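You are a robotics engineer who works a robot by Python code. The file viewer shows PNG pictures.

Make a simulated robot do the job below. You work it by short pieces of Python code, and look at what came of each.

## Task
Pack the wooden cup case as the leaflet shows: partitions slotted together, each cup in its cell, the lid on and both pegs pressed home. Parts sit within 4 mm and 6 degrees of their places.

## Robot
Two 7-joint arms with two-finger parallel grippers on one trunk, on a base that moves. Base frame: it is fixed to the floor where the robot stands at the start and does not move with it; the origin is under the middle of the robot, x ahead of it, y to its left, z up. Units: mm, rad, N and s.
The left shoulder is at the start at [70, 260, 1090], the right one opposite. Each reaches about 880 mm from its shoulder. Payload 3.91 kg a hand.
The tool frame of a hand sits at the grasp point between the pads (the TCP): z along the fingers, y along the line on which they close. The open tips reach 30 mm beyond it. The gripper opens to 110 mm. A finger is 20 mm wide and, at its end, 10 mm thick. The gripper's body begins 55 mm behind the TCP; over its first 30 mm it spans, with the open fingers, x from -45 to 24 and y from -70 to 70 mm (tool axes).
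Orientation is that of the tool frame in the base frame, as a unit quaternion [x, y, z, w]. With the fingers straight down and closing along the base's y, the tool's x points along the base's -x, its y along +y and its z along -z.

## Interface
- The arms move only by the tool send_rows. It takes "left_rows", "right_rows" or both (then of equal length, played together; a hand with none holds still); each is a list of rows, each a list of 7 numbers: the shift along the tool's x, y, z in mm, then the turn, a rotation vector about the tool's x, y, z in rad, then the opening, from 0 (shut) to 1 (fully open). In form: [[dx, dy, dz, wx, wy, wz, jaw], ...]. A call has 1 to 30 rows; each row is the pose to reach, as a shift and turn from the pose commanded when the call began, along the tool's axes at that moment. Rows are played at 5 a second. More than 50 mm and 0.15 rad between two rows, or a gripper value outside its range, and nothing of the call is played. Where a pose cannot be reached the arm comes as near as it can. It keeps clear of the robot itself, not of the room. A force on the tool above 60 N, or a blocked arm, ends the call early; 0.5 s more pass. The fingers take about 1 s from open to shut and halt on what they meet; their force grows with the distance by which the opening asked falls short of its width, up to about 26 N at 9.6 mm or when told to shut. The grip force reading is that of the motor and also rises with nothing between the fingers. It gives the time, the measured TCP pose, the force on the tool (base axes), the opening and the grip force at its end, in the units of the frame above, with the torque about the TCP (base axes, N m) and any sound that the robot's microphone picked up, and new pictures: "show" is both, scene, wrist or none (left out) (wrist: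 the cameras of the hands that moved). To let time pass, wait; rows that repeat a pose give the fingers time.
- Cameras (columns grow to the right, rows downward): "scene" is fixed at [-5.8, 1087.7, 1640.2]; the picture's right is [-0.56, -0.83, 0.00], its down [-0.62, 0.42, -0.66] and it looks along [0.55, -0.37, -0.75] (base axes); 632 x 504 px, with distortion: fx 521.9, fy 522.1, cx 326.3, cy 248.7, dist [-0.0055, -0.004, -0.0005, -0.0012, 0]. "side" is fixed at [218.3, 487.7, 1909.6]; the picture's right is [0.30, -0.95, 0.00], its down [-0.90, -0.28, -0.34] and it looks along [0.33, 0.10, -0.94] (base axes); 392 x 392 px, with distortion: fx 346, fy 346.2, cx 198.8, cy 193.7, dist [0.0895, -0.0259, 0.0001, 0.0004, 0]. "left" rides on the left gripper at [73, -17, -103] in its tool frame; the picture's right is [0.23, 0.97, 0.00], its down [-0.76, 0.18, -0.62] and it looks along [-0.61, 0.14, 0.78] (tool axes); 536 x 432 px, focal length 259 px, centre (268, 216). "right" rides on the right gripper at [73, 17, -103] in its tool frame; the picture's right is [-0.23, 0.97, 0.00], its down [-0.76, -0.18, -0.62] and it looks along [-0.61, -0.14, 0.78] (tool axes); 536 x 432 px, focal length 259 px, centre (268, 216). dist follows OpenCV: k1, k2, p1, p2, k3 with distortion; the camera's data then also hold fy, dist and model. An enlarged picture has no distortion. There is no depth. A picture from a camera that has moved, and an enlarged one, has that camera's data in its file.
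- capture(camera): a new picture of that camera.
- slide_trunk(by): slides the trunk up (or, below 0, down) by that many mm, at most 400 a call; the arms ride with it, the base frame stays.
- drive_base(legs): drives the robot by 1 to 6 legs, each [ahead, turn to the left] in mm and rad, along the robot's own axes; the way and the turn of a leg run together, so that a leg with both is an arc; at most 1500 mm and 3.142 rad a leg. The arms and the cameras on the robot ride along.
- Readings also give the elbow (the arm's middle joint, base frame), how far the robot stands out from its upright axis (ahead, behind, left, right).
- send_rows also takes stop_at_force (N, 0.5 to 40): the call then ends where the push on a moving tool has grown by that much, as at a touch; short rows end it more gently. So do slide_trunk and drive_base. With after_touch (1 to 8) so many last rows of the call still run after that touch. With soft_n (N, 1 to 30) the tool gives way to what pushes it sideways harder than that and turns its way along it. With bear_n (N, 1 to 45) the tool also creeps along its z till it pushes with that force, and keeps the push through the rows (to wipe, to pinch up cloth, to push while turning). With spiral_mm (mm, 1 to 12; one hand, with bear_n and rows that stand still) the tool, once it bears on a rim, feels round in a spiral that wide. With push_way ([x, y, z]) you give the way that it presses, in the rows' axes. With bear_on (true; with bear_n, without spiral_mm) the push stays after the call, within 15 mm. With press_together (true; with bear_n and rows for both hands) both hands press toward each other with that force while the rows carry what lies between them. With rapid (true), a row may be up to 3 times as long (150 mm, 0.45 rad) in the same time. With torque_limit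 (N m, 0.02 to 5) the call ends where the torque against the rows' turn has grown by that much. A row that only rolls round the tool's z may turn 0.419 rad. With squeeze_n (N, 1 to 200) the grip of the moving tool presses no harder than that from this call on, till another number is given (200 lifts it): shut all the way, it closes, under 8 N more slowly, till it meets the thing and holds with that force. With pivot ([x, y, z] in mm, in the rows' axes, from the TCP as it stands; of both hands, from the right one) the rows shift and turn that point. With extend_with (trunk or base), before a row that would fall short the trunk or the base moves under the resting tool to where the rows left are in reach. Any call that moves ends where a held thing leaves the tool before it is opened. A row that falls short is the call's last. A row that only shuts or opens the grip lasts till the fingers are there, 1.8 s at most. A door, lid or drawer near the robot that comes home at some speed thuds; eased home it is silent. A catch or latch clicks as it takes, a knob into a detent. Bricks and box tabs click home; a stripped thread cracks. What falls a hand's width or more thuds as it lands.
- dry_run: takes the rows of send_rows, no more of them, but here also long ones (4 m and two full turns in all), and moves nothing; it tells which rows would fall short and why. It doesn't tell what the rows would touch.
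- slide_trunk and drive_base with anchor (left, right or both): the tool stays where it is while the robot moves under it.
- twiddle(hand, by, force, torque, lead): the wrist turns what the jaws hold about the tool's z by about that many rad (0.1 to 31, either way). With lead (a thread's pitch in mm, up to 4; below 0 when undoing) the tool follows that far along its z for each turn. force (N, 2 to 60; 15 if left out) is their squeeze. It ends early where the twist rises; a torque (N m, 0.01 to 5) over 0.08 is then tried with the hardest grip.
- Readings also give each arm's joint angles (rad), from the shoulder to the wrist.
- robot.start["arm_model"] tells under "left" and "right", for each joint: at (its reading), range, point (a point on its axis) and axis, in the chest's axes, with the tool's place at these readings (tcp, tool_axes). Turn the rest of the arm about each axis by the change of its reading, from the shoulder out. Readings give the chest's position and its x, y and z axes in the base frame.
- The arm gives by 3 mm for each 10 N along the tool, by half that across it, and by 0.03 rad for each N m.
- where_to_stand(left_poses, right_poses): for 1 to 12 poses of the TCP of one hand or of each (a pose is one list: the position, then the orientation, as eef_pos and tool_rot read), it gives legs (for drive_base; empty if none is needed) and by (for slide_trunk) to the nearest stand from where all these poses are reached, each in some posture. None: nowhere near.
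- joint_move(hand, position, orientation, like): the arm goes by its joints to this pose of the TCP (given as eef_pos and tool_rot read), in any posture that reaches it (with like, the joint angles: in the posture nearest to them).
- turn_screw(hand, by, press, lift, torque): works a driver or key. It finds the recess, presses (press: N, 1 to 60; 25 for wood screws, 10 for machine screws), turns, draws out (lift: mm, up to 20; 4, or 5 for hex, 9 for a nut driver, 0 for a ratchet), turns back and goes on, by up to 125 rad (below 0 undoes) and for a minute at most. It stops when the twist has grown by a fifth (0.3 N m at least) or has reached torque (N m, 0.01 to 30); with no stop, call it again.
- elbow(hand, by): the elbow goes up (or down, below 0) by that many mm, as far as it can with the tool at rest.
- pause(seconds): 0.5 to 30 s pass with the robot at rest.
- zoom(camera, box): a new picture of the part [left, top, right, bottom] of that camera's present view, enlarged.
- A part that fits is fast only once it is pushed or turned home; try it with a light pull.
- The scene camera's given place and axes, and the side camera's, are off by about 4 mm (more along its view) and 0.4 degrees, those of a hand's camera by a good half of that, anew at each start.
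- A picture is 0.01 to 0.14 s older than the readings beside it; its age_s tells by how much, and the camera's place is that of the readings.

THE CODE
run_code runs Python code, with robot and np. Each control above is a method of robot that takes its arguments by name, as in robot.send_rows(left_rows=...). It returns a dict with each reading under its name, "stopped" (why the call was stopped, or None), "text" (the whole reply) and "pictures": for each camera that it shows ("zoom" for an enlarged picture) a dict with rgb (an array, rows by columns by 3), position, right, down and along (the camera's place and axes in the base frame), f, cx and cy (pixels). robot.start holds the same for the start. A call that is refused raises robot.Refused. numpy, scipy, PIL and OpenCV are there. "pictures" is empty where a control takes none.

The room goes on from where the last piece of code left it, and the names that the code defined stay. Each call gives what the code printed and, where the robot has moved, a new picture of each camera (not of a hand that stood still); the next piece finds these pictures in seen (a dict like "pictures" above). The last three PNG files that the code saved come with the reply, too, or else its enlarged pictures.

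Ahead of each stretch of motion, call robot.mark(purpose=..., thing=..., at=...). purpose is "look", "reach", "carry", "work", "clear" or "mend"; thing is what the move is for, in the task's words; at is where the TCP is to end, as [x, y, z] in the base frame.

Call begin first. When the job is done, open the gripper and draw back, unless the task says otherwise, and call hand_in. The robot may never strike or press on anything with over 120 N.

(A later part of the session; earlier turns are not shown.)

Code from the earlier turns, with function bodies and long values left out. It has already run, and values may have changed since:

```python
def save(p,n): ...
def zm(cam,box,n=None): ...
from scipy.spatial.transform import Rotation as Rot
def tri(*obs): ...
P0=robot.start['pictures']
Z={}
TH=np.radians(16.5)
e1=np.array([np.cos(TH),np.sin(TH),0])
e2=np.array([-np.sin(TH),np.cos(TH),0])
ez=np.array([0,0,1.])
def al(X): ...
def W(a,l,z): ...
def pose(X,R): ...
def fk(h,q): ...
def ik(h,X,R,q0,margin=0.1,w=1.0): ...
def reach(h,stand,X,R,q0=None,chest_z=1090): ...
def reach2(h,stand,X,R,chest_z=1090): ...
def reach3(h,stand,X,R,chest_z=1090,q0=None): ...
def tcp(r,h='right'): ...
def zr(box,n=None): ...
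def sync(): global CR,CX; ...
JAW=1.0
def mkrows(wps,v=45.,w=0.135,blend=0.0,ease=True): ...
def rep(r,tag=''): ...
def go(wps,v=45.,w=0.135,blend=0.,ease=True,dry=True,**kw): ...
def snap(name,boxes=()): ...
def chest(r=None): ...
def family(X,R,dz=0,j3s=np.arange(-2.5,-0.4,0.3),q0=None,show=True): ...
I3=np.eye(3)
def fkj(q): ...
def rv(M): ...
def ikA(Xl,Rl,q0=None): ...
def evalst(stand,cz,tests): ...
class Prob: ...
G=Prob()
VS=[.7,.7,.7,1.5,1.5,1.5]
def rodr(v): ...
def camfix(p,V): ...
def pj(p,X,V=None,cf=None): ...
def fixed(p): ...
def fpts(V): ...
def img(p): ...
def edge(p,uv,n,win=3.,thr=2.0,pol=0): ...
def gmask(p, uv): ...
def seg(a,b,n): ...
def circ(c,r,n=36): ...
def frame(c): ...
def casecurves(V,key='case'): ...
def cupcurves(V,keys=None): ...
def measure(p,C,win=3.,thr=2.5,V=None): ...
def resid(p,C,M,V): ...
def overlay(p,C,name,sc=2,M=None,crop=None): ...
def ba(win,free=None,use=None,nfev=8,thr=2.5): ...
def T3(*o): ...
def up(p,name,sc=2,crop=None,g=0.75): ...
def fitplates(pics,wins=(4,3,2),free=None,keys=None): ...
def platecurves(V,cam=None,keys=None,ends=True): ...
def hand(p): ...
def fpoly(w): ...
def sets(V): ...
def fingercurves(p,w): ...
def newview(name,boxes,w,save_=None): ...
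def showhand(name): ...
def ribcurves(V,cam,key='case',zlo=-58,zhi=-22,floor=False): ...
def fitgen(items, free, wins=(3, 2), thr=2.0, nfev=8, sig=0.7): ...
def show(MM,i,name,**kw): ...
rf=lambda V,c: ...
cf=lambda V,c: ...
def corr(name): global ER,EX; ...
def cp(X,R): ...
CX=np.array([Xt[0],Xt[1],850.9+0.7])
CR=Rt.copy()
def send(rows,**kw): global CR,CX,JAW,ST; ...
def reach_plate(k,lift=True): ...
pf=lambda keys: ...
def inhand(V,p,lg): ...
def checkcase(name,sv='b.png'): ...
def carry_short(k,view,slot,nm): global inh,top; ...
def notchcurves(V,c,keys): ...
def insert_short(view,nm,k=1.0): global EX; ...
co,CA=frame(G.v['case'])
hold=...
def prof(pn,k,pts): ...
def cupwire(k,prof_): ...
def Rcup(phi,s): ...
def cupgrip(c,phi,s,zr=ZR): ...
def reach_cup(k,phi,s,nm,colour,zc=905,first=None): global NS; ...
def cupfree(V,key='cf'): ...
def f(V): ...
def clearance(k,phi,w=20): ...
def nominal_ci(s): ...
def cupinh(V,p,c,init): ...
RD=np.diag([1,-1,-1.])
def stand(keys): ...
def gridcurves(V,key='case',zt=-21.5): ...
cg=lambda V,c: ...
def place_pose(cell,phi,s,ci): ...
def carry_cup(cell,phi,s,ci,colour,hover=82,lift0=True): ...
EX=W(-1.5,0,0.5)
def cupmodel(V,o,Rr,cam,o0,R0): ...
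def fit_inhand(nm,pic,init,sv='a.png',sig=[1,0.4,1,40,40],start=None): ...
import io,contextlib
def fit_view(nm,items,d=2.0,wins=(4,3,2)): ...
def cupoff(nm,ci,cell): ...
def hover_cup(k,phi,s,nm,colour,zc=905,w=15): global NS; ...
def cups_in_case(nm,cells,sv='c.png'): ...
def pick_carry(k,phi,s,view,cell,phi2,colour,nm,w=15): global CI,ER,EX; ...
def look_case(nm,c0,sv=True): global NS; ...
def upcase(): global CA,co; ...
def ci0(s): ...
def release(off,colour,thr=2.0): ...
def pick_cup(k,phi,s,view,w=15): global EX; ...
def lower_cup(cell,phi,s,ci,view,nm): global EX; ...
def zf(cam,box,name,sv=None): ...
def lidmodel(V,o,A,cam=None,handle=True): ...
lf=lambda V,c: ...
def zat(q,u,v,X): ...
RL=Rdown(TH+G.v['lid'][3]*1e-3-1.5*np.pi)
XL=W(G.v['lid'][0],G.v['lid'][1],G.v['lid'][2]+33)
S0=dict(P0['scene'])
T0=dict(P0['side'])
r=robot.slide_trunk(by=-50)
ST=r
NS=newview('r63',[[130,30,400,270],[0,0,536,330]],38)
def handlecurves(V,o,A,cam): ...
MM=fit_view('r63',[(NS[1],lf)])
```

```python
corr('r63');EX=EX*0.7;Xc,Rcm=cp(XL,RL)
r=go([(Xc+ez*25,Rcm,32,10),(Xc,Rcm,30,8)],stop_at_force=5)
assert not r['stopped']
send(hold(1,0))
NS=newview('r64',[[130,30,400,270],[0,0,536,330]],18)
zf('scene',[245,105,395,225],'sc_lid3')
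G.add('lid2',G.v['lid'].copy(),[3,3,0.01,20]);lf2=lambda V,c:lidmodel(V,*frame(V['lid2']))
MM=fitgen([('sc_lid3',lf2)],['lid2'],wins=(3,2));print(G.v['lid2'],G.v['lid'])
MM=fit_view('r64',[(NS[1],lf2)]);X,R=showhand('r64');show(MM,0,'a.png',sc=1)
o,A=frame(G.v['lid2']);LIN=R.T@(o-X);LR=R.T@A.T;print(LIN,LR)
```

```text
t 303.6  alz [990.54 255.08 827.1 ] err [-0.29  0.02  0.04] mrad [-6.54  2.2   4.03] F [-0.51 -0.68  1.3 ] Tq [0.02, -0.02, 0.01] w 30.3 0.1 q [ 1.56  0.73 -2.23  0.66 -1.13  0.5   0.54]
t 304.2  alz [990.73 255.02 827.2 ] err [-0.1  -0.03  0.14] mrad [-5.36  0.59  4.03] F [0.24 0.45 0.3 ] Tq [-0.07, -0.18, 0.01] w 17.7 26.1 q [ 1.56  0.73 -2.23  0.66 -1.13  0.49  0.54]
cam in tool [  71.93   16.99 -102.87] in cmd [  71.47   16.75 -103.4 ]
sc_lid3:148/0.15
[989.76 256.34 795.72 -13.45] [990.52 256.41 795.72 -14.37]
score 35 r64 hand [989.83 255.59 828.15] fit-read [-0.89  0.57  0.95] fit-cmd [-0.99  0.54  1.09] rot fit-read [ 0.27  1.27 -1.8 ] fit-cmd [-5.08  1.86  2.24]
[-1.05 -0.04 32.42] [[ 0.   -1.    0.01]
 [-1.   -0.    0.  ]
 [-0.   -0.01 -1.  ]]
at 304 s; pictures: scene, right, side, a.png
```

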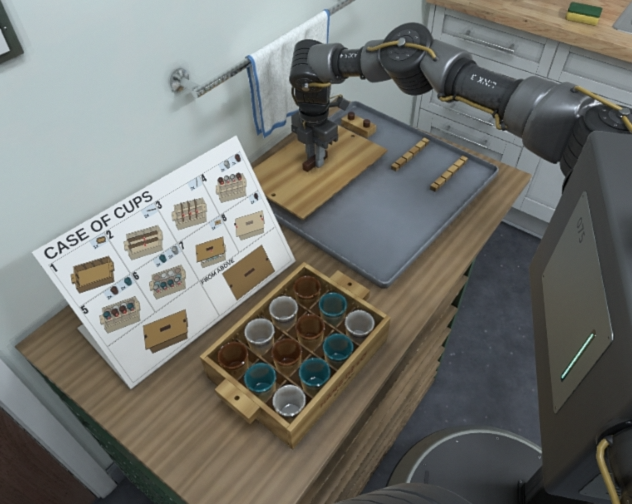

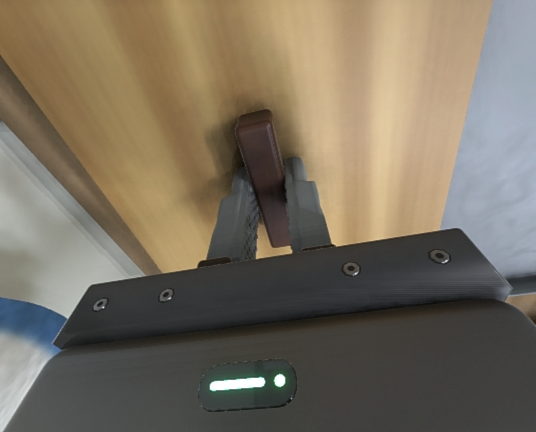

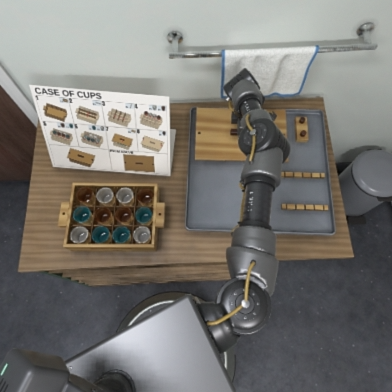

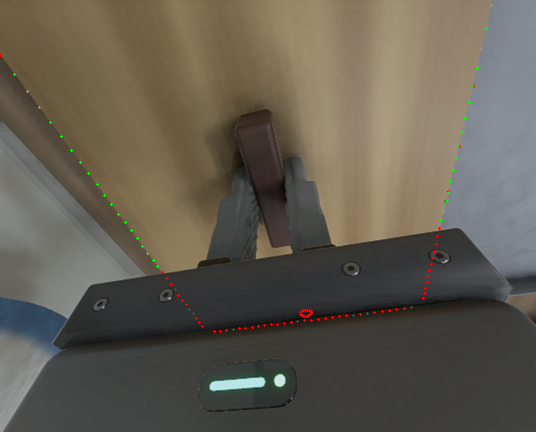

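```python
def lidpose(dz=0):
    o=co.copy();o[2]=837.3+5+dz
    R=CA.T@LR.T;R=Rot.from_matrix(R).as_matrix()
    return o-R@LIN,R
Xp,Rp=lidpose()
robot.mark(purpose='carry',thing='lid',at=Xp.tolist())
EX=W(-1.3,0,0.3);ER=I3;Xc,Rcm=cp(Xp,Rp);X0=CX.copy()
go([(X0+ez*30,CR,None,10),(W(900,256,878),CR,None,28),(W(745,285,915),Rcm,None,38),(np.r_[Xc[:2],915],Rcm,None,38),(Xc+ez*14,Rcm,None,12)],blend=0.9)
def fit_lid(nm):
    zf('scene',[185,245,405,455],'sc_'+nm);zf('side',[50,160,174,270],'si_'+nm)
    X,R=tcp(ST);o=X+R@LIN;a=al(o)
    G.add('l6',[a[0],a[1],a[2],G.v['case'][3],0,0],[3,3,3,15,15,15])
    def f(V,c):
        d=V['l6'];o,A=frame(d[:4]);A=A@rodr(A[0]*d[4]*1e-3+A[1]*d[5]*1e-3).T
        return lidmodel(V,o,A)
    best=None;v0=G.v['l6'].copy()
    for off in[(0,0,0),(0,0,1.5),(0,0,-1.5),(1.5,0,0),(-1.5,0,0),(0,1.5,0),(0,-1.5,0)]:
        G.v['l6']=v0+np.r_[off,0,0,0]
        with contextlib.redirect_stdout(io.StringIO()): MM=fitgen([('sc_'+nm,f),('si_'+nm,f)],['l6'],wins=(3,2,1.5),sig=0.4)
        r=np.concatenate([resid(Z[n],fn(G.v,c),M,G.v) for n,fn,c,M in MM]);sc=np.exp(-0.5*(r/0.4)**2).sum()
        if best is None or sc>best[0]:best=(sc,G.v['l6'].copy(),MM,G.sd['l6'])
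    G.v['l6']=best[1];print('lid',best[1],'sd',best[3],'score %.0f'%best[0],'case',G.v['case']);show(best[2],0,'a.png');show(best[2],1,'b.png')
    return best[1].copy()
L6=fit_lid('lid4')
```

```text
t 309.8  alz [669.15 683.39 888.1 ] err [ 1.14  0.17 -0.33] mrad [-1.04  3.2  -5.09] F [-0.12  0.66 -2.5 ] Tq [-0.03, -0.03, 0.04] w 17.6 26.3 q [ 1.75  0.15 -1.95  1.72 -1.2   0.14  2.05]
lid [668.79 683.29 856.93   3.52   2.52   5.22] sd [0.05 0.03 0.08 0.32 0.48 0.84] score 245 case [666.62 683.97 836.9    7.82]
at 310 s; pictures: scene, right, side, a.png, b.png
```

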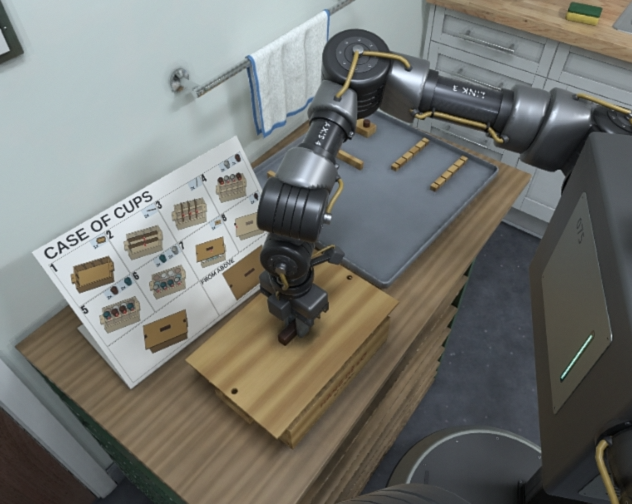

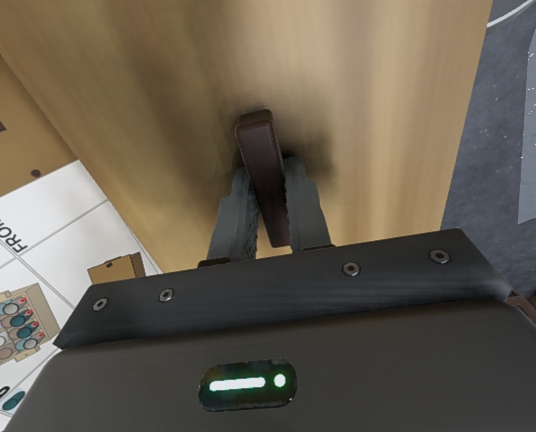

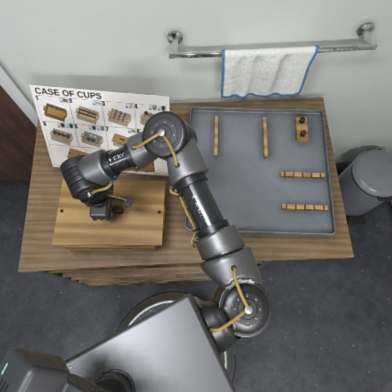

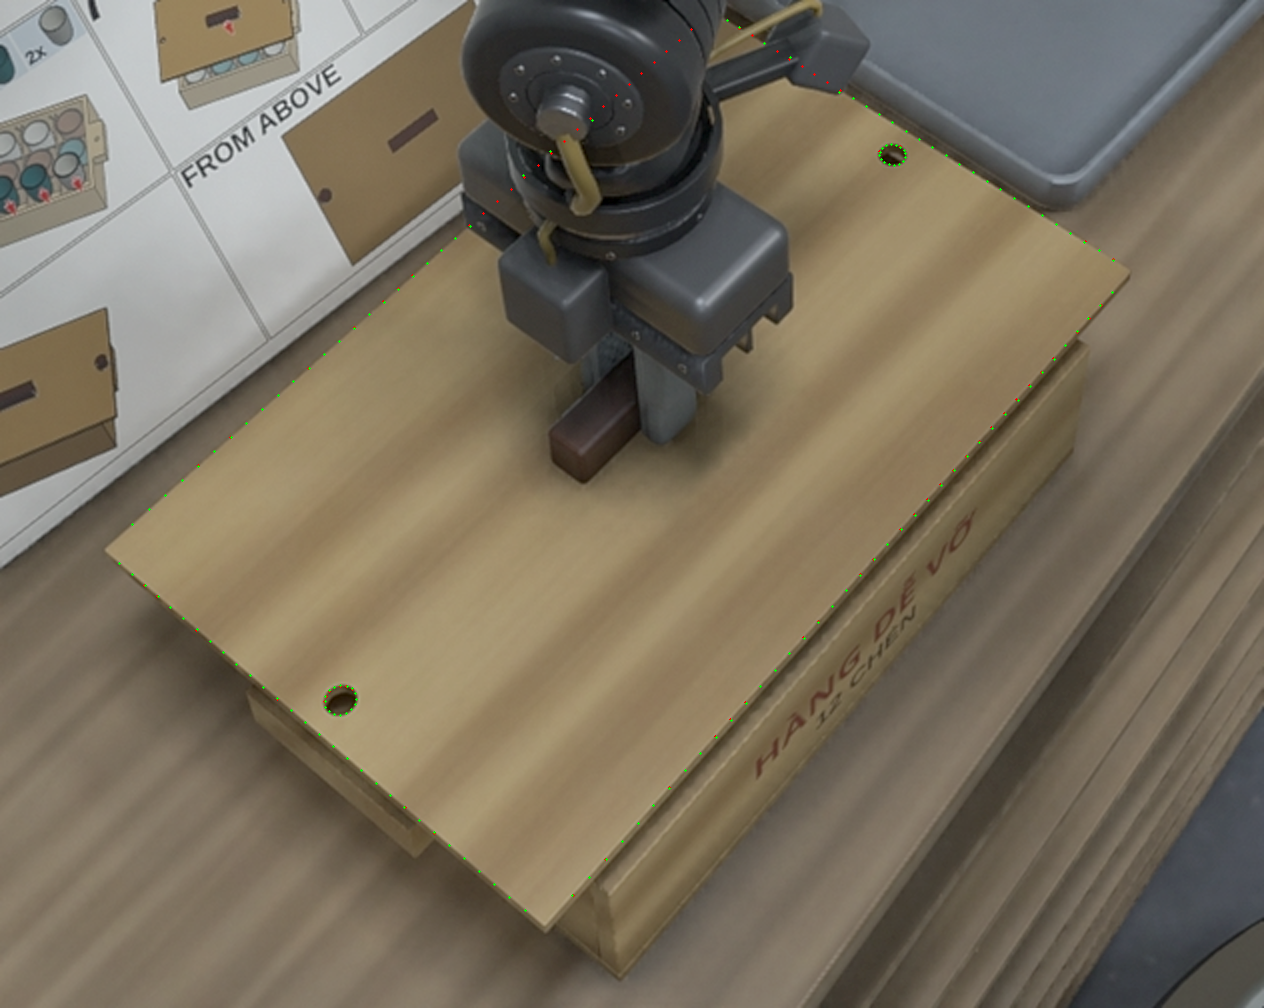

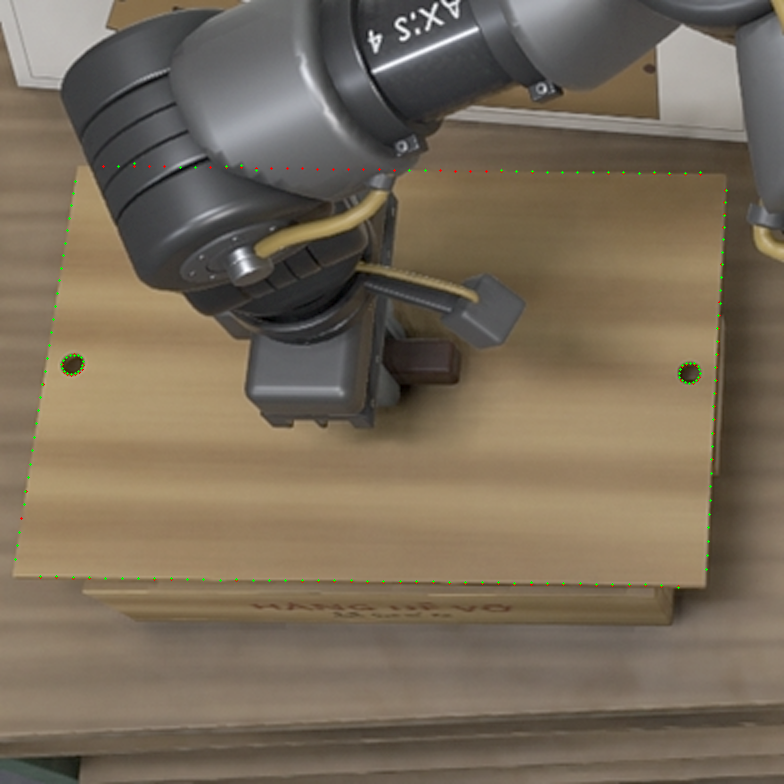

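```python
def lid_delta(L6):
    d=W(G.v['case'][0]-L6[0],G.v['case'][1]-L6[1],842.3-L6[2])
    dR=rodr(1e-3*((G.v['case'][3]-L6[3])*ez-L6[4]*e1-L6[5]*e2));return d,dR
d,dR=lid_delta(L6);print(al(d))
Xc=CX+d*np.array([0.85,0.85,1]);Rcm=dR@CR
r=go([(Xc+ez*7,Rcm,None,4),(Xc-ez*1.5,Rcm,None,2.5)],stop_at_force=4)
L6=fit_lid('lid5')
```

```text
[ -2.17   0.67 -14.63]
t 311.6 STOP stopped in row 7 (right hand): the force on the tool changed by as muc alz [666.63 685.08 877.6 ] err [0.46 1.29 0.29] mrad [-2.1   3.23 -2.17] F [-0.04 -0.82 -2.9 ] Tq [-0.02, 0.01, -0.04] w 17.6 25.6 q [ 1.73  0.13 -1.96  1.7  -1.2   0.12  2.04]
lid [667.54 686.03 845.36   9.2    2.39   0.71] sd [0.05 0.03 0.08 0.31 0.5  0.81] score 256 case [666.62 683.97 836.9    7.82]
at 312 s; pictures: scene, right, side, a.png, b.png
```

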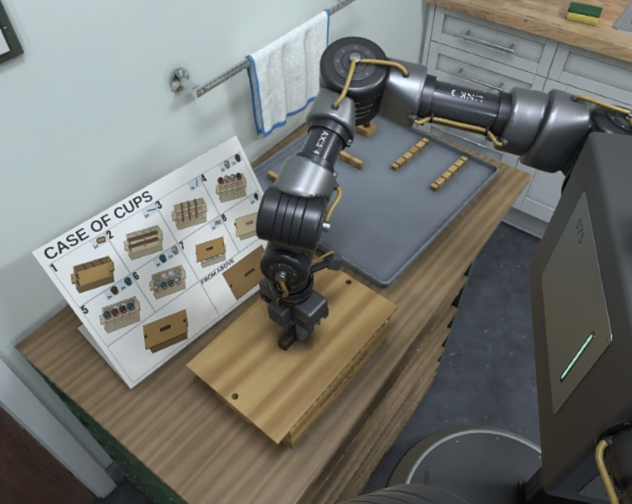

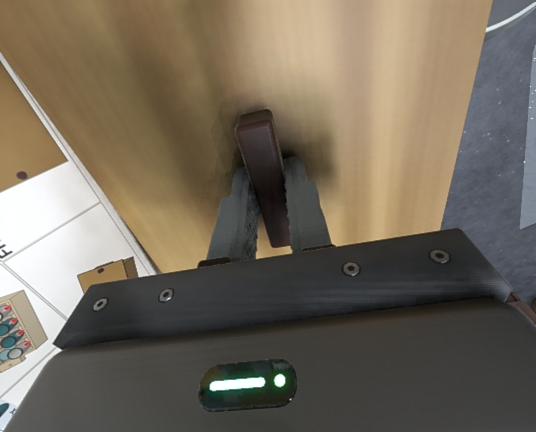

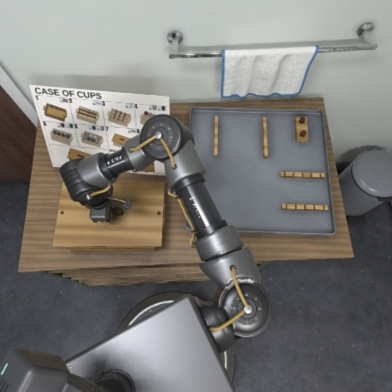

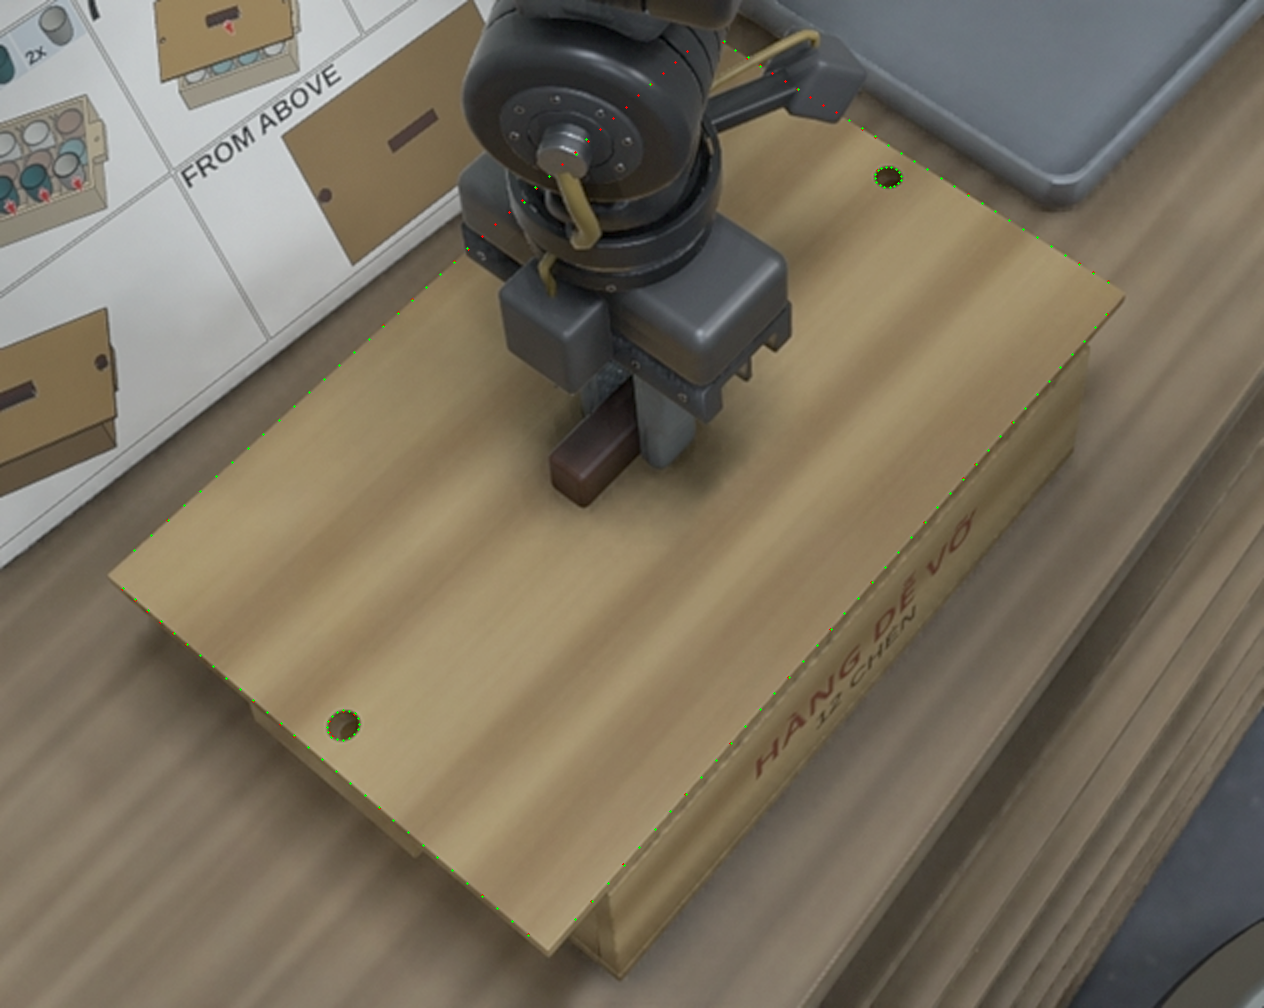

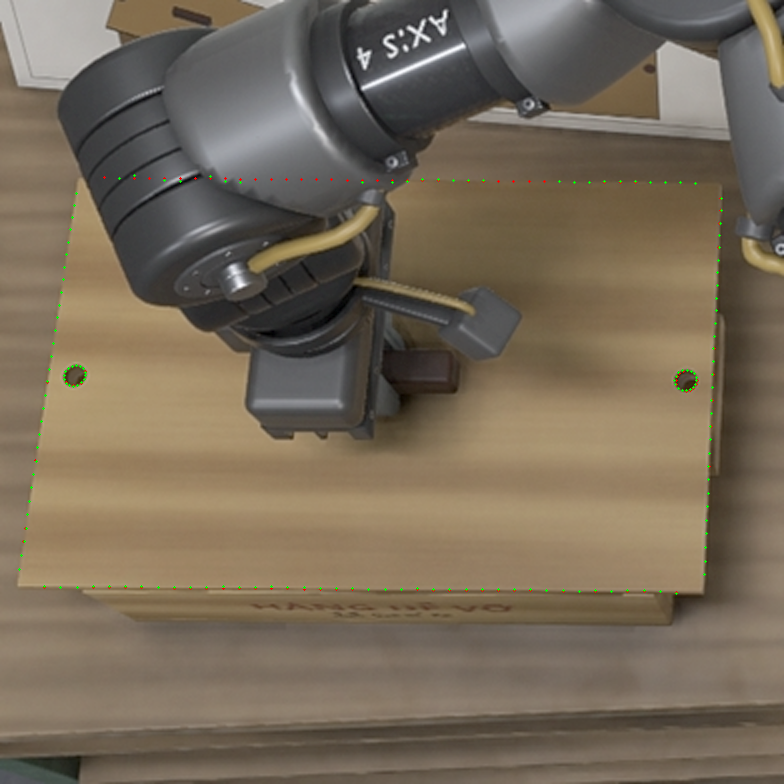

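```python
d,dR=lid_delta(L6);print(al(d))
Xc=CX+d*np.array([0.8,0.8,1]);Rcm=dR@CR
r=go([(Xc+ez*3.2,Rcm,None,1.2),(Xc-ez*1.5,Rcm,None,1.2)],stop_at_force=6)
L6=fit_lid('lid6')
```

```text
[-0.92 -2.07 -3.06]
t 313.6 STOP stopped in row 7 (right hand): the force on the tool changed by as muc alz [666.9  682.49 874.8 ] err [1.47 0.36 0.3 ] mrad [-1.31  2.73 -0.79] F [-0.58  0.17 -1.5 ] Tq [-0.05, -0.04, -0.01] w 17.6 25.8 q [ 1.73  0.14 -1.96  1.71 -1.2   0.11  2.04]
lid [666.13 683.1  843.12   9.53   1.42   1.53] sd [0.04 0.03 0.08 0.31 0.5  0.78] score 268 case [666.62 683.97 836.9    7.82]
at 314 s; pictures: scene, right, side, a.png, b.png
```

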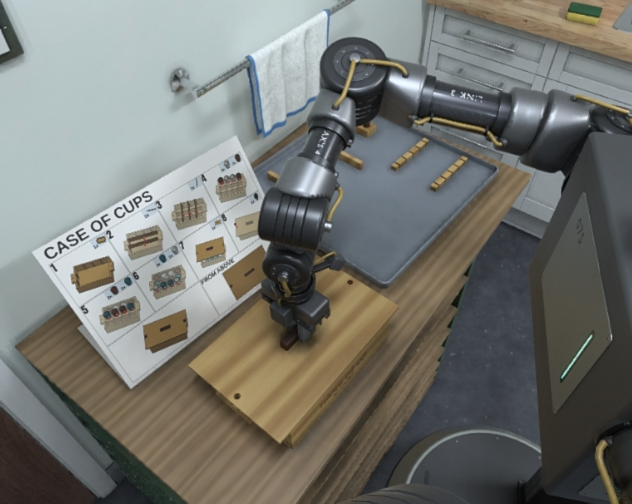

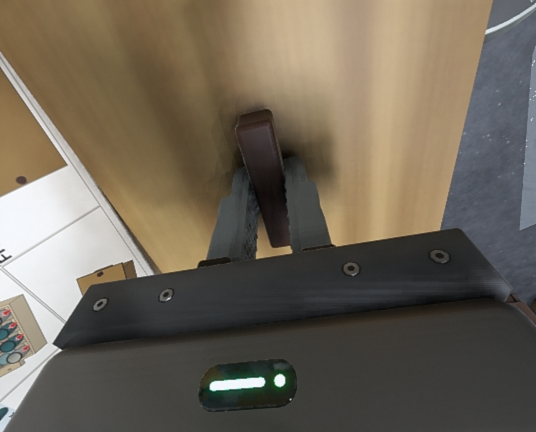

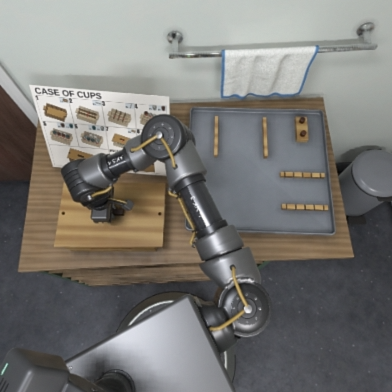

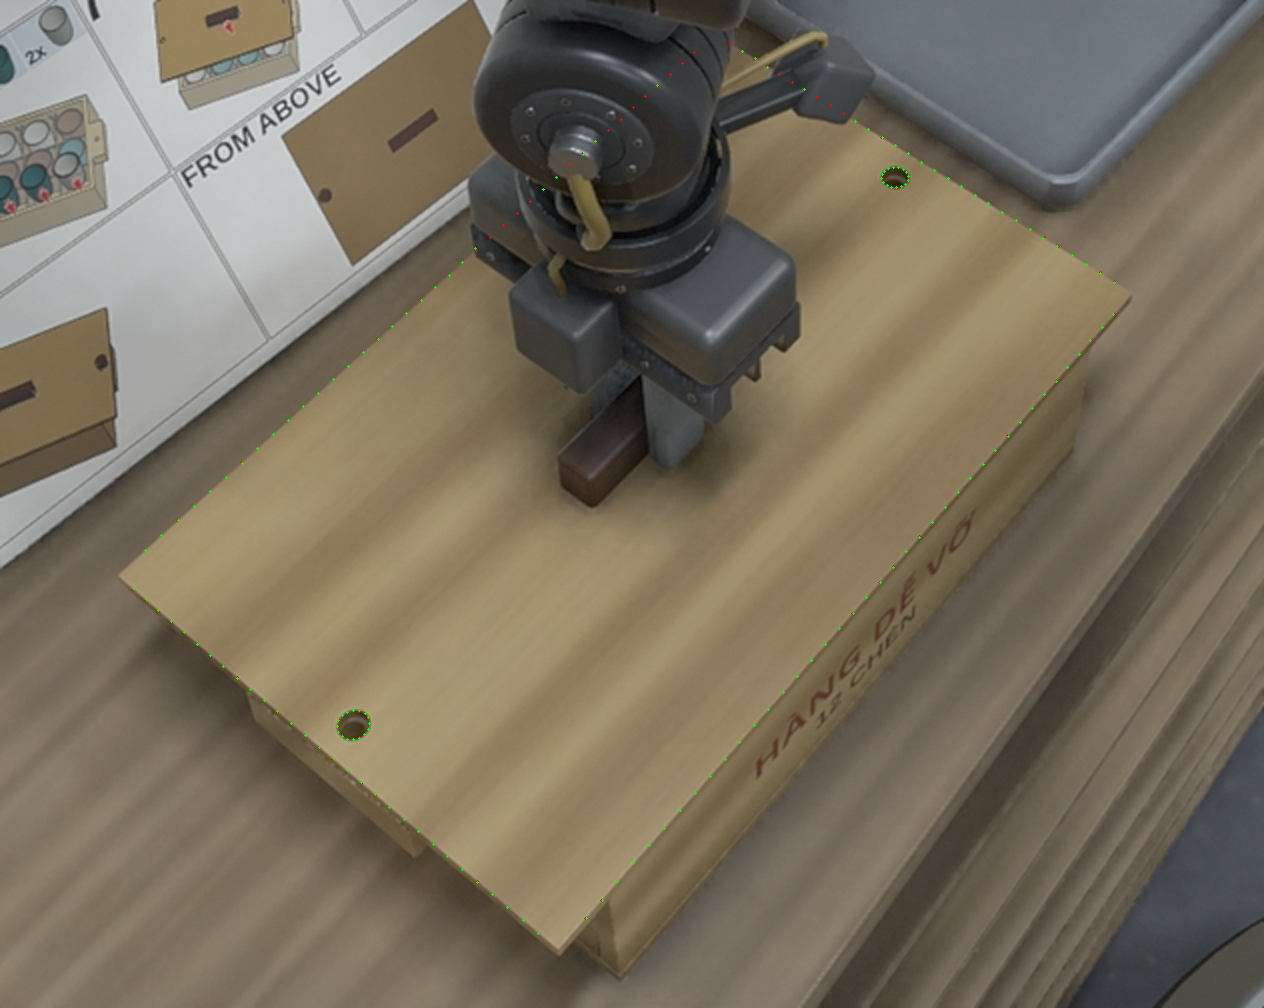

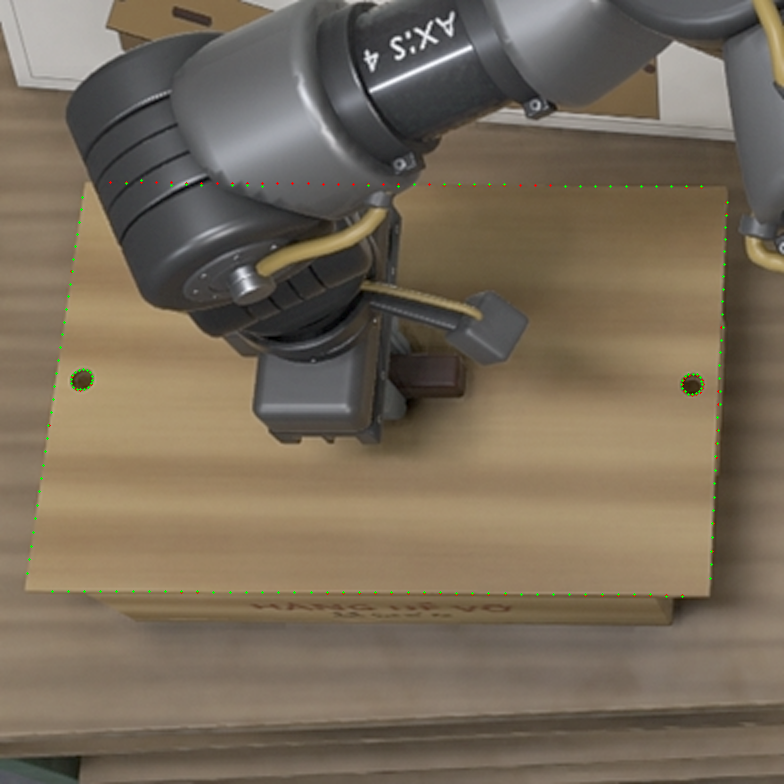

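```python
robot.mark(purpose='clear',thing='lid',at=[float(CX[0]),float(CX[1]),915.])
send(hold(1,34))
L6=fit_lid('lid7')
zf('scene',[205,365,300,450],'sc_lugL','a.png');zf('side',[148,200,172,226],'si_hR','b.png');zm('left',[20,100,90,170],'c.png')
```

```text
t 314.4  alz [665.77 685.02 875.3 ] err [0.34 2.88 0.8 ] mrad [-1.31  2.73 -0.79] F [-0.23  1.32  0.4 ] Tq [0.0, 0.0, 0.01] w 33.9 0.1 q [ 1.73  0.13 -1.96  1.71 -1.2   0.11  2.04]
lid [665.9  683.7  843.14   9.97   1.41   1.56] sd [0.04 0.04 0.09 0.31 0.51 0.8 ] score 264 case [666.62 683.97 836.9    7.82]
at 314 s; pictures: scene, right, side, a.png, b.png, c.png
```

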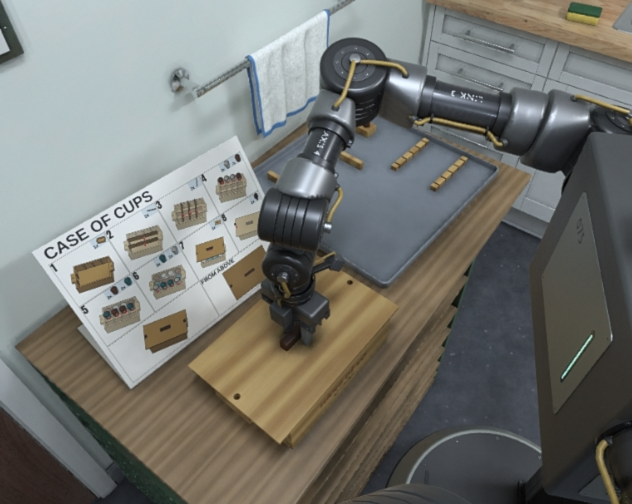

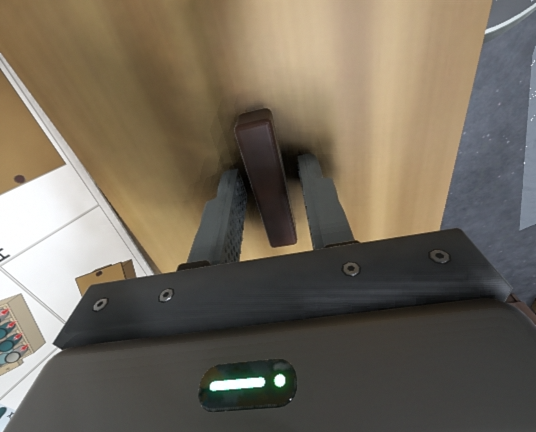

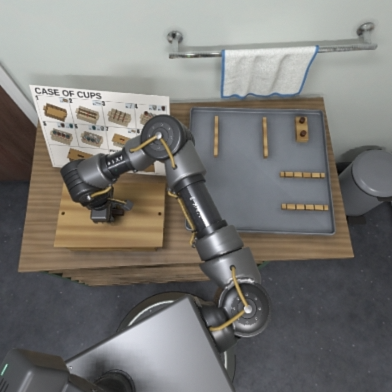

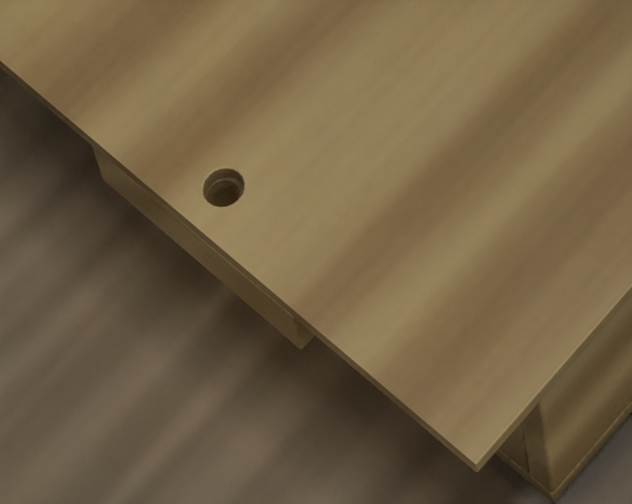

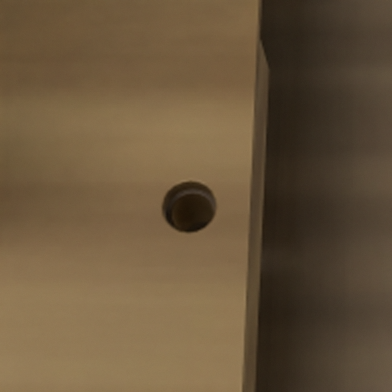

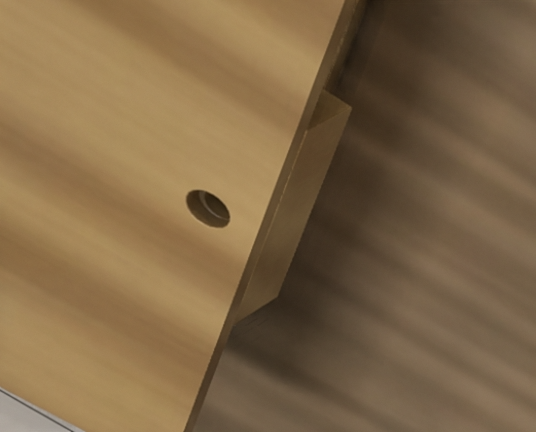

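```python
G.add('pg',[10.,800.3,785.5,1.5],[1,2,2,0.6]);G.add('pgN',W(996.1,30.3,0)[:2]);G.add('pgF',W(1050.9,29.6,0)[:2])
def pegmodel(V,o,Rr,cam,o0,R0):
    # o: centre of the head's top; Rr z axis points down the peg
    r,zt,zb,f=V['pg'];hh=zt-zb;c=R0.T@(cam-o0);th=np.arctan2(c[1],c[0]);C={}
    def arc(t0,t1,r,z,n):
        t=np.linspace(t0,t1,n);return np.stack([r*np.cos(t),r*np.sin(t),z+0*t],1)@Rr.T+o
    C['far']=(arc(th+1.75,th+2*np.pi-1.75,r-f,f,16),-f)
    C['bot']=(arc(th-1.25,th+1.25,r-f,hh-f,16),-f)
    cc=Rr.T@(cam-o);t2=np.arctan2(cc[1],cc[0]);a2=np.arccos(np.clip(r/np.hypot(cc[0],cc[1]),-1,1))
    for s in(1,-1):
        z=np.linspace(2.5,hh-2.5,6);t=t2+s*a2
        C['s%d'%s]=(np.stack([r*np.cos(t)+0*z,r*np.sin(t)+0*z,z],1)@Rr.T+o,0.)
    return C
PG0={k:G.v[k].copy() for k in('pgN','pgF')}
def pegs(keys):
    def f(V,c):
        C={}
        for k in keys:
            for n,v in pegmodel(V,np.r_[V[k],V['pg'][1]],RD,c,np.r_[PG0[k],800],RD).items():C[k+n]=v
        return C
    return f
def measure(p,C,win=3.,thr=2.5,V=None):
    cf=camfix(p,V or G.v);M=[]
    for k,(X,off) in C.items():
        dep=(X-cf[0])@cf[1][2]
        if dep.min()<20: continue
        uv=pj(p,X,cf=cf);closed=len(X)>8 and np.linalg.norm(X[0]-X[-1])<1.5*np.linalg.norm(X[0]-X[1])
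        t=(np.roll(uv,-1,0)-np.roll(uv,1,0)) if closed else np.gradient(uv,axis=0)
        t/=np.linalg.norm(t,axis=1)[:,None]+1e-9;n=np.stack([-t[:,1],t[:,0]],1)
        if closed and np.mean(np.sum(n*(uv-uv.mean(0)),1))<0:n=-n
        uv2=uv+n*(off*p['f']/dep)[:,None]
        ww=win if not (off and closed) else min(win,max(1.5,0.9*abs(off)*p['f']/dep.mean()))
        m,ok=edge(p,uv2,n,ww,thr);ok&=~gmask(p,uv2)
        if ok.sum()>=2:M.append((k,np.nonzero(ok)[0],m[ok],n[ok]))
    return M
pf2=pegs(['pgN','pgF'])
MM=fitgen([(n,pf2) for n in('sc_peg2','si_peg2','r56_p2')],['pg','pgN','pgF'],wins=(6,4,3,2.5),thr=2)
print(G.v['pg'],G.sd['pg'],al([*G.v['pgN'],0]),al([*G.v['pgF'],0]))
show(MM,0,'a.png');show(MM,2,'b.png')
zm('scene',[212,183,234,203],'c.png')
```

```text
sc_peg2:88/0.33 si_peg2:88/0.48 r56_p2:87/0.46
[  9.92 800.8  785.2    0.89] [0.02 0.12 0.11 0.17] [995.58  31.2    0.  ] [1050.56   30.33    0.  ]
at 314 s; pictures: a.png, b.png, c.png
```

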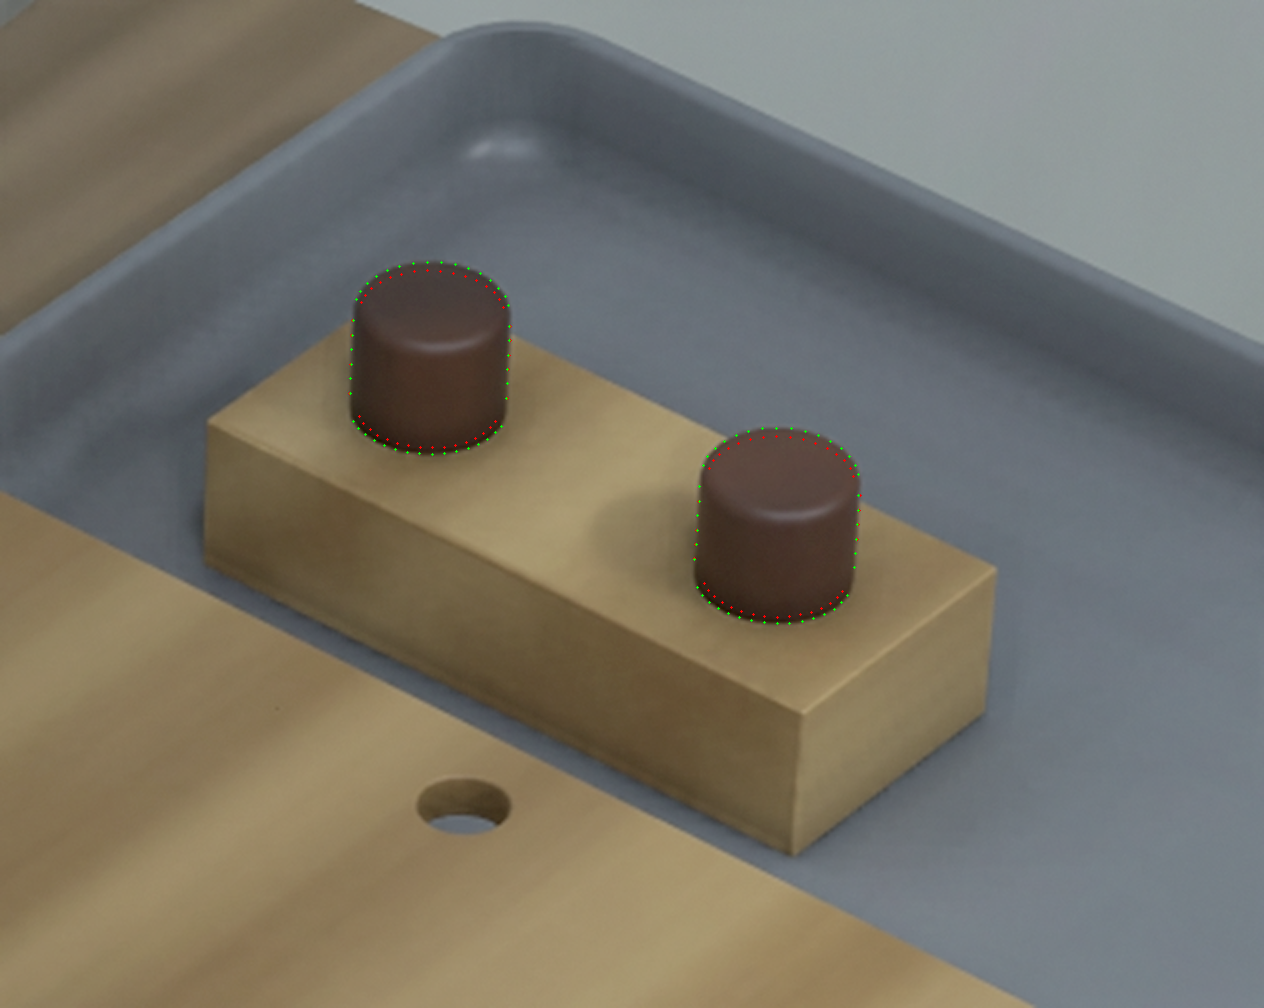

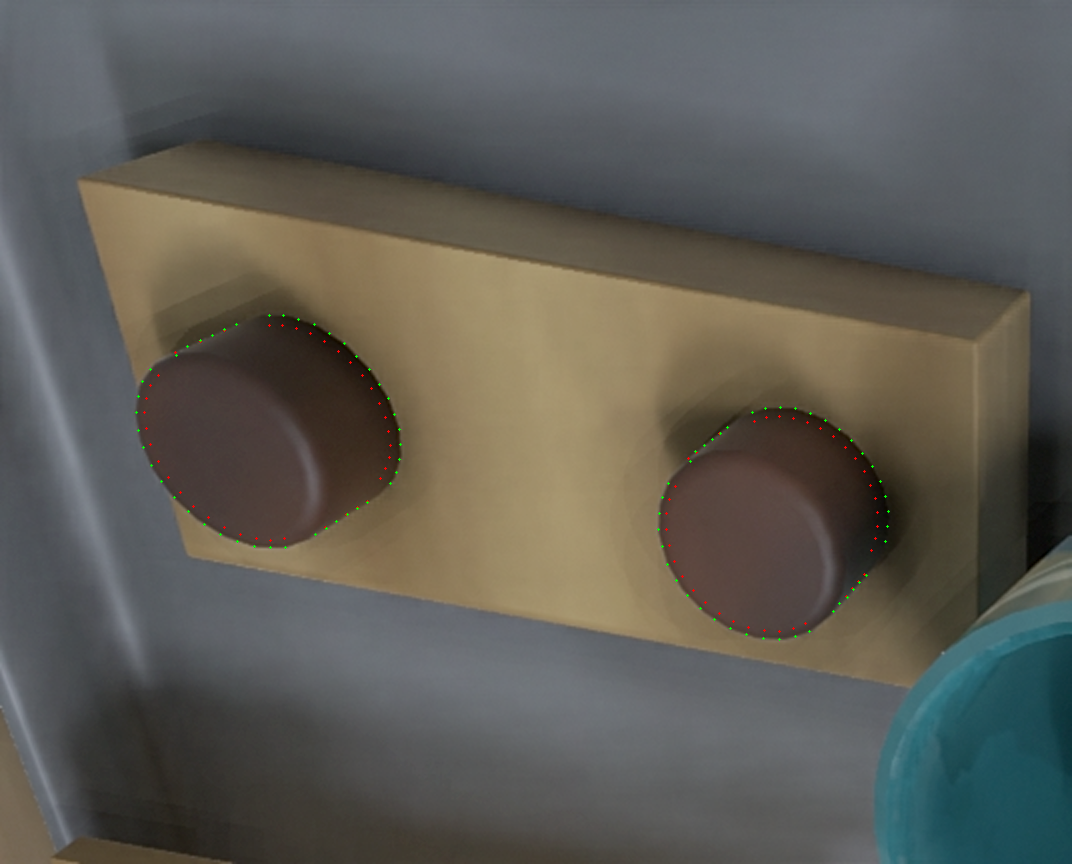

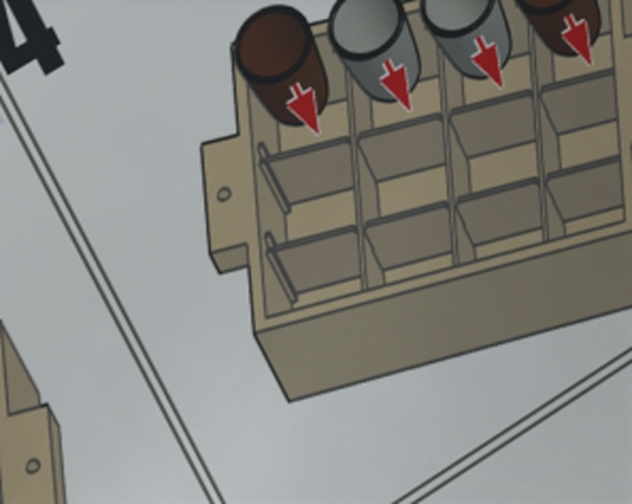

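```python
import inspect
print(al(CX),JAW)
print({k:np.round(v,3) for k,v in G.v.items() if k in('case','pg','pgN','pgF','l6')})
```

```text
[665.43 682.14 874.5 ] 0.3090909090909091
{'case': array([666.62, 683.97, 836.9 ,   7.82]), 'l6': array([665.9 , 683.7 , 843.13,   9.96,   1.41,   1.56]), 'pg': array([  9.92, 800.8 , 785.2 ,   0.89]), 'pgN': array([945.73, 312.67]), 'pgF': array([998.68, 327.46])}
at 314 s; pictures: none, as the robot has not moved
```

```python
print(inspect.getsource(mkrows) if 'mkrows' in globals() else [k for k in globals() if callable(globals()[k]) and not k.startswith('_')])
import io
r=robot.capture(camera='scene');save(r['pictures']['scene'],'a.png')
r=robot.capture(camera='side');save(r['pictures']['side'],'b.png')
for cam in('scene','side'):
    p=fixed(robot.capture(camera=cam)['pictures'][cam]) if False else None
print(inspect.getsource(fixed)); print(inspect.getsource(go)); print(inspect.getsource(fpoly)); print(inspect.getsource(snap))
```

```text
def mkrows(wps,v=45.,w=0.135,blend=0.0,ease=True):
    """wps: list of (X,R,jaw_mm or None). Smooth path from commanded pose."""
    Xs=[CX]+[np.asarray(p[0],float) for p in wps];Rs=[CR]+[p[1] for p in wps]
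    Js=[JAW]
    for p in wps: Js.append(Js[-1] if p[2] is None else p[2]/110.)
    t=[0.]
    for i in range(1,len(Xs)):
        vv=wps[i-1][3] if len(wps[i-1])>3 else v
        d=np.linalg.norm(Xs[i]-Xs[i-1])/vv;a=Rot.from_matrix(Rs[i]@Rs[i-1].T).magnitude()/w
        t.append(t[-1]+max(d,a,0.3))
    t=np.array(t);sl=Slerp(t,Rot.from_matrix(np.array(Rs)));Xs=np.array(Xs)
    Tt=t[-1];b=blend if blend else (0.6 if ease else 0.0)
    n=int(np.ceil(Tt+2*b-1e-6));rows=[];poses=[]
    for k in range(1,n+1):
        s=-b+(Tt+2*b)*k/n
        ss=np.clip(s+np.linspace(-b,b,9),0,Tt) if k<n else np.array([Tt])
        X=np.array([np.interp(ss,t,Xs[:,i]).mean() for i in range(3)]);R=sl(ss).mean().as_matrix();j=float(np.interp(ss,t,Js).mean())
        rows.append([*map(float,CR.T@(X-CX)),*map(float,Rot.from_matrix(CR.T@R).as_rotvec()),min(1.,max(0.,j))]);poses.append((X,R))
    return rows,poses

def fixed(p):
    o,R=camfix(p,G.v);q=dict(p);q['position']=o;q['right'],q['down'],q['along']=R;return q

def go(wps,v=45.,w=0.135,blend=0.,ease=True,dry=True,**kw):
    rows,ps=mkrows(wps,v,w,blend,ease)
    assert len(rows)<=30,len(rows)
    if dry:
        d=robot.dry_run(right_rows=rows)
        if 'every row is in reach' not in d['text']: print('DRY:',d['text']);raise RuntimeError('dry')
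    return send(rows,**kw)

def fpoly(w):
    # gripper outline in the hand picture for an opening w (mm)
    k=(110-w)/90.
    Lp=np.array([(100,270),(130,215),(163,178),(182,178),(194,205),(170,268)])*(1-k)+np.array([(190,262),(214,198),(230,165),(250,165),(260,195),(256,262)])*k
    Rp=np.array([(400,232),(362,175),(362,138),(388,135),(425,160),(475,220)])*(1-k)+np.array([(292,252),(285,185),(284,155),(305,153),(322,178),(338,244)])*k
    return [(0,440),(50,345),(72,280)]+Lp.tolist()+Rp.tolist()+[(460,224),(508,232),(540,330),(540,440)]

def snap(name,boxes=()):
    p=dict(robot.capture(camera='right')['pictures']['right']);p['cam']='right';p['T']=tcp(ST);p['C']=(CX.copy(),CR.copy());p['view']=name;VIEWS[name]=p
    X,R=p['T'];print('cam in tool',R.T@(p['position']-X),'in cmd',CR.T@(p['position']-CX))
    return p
at 314 s; pictures: a.png, b.png
```

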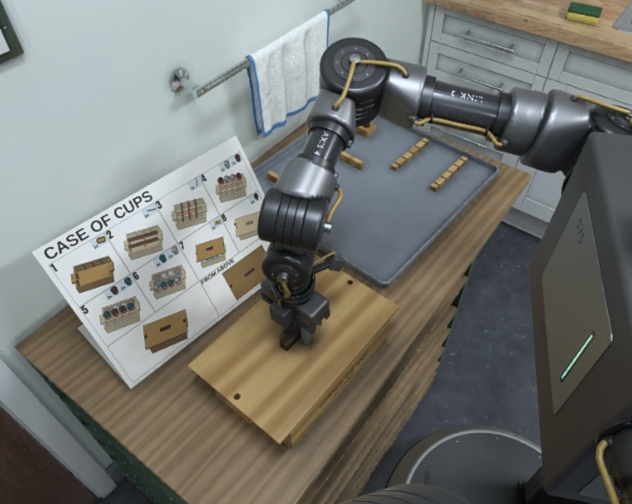

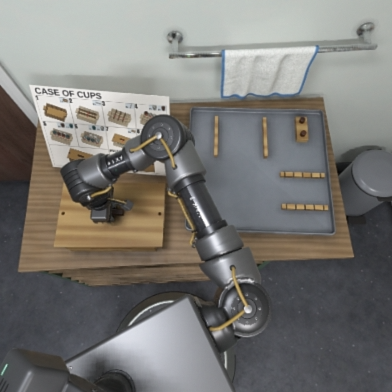

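```python
zm('scene',[185,195,275,285],'a.png');zm('scene',[130,290,210,370],'b.png');zm('side',[275,100,330,155],'c.png')
print(ST['text'])
```

```text
clock: 314.4
left_eef_pos: [4.5, 1117.6, 1205.1]
left_tool_rot: [-0.382, 0.924, -0.001, 0.0]
left_force: [-0.3, -0.1, 0.5]
left_mean force: [-0.29, 0.1, 0.24]
left_ft_torque: [0.0, 0.0, -0.02]
left_gripper_width: 110.1
left_finger_force: 0.0
left_joint angles: [-0.086, 2.442, 0.347, 2.018, -1.255, 0.845, 2.367]
left_elbow: [-220.8, 983.7, 1474.1]
right_eef_pos: [443.8, 845.9, 875.3]
right_tool_rot: [0.804, -0.594, 0.006, 0.005]
right_force: [-0.6, 1.2, 0.4]
right_mean force: [0.29, -0.28, -0.64]
right_ft_torque: [0.0, 0.0, 0.01]
right_gripper_width: 33.9
right_finger_force: 0.1
right_joint angles: [1.726, 0.133, -1.96, 1.707, -1.199, 0.112, 2.044]
right_elbow: [559.7, 661.7, 1227.5]
right joints allow a turn about the tool's z of: [1.047, -5.236]
trunk travel left (down, up): [-689.0, 251.0]
robot x, y, heading: [44.6, 547.3, 0.776]
stands out: [556.0, 284.0, 578.0, 345.0]
chest position: [41.8, 547.4, 1178.8]
chest axes: [[0.7111, 0.7031, -0.0002], [-0.7031, 0.7111, -0.0002], [0.0, 0.0002, 1.0]]
at 314 s; pictures: a.png, b.png, c.png
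```

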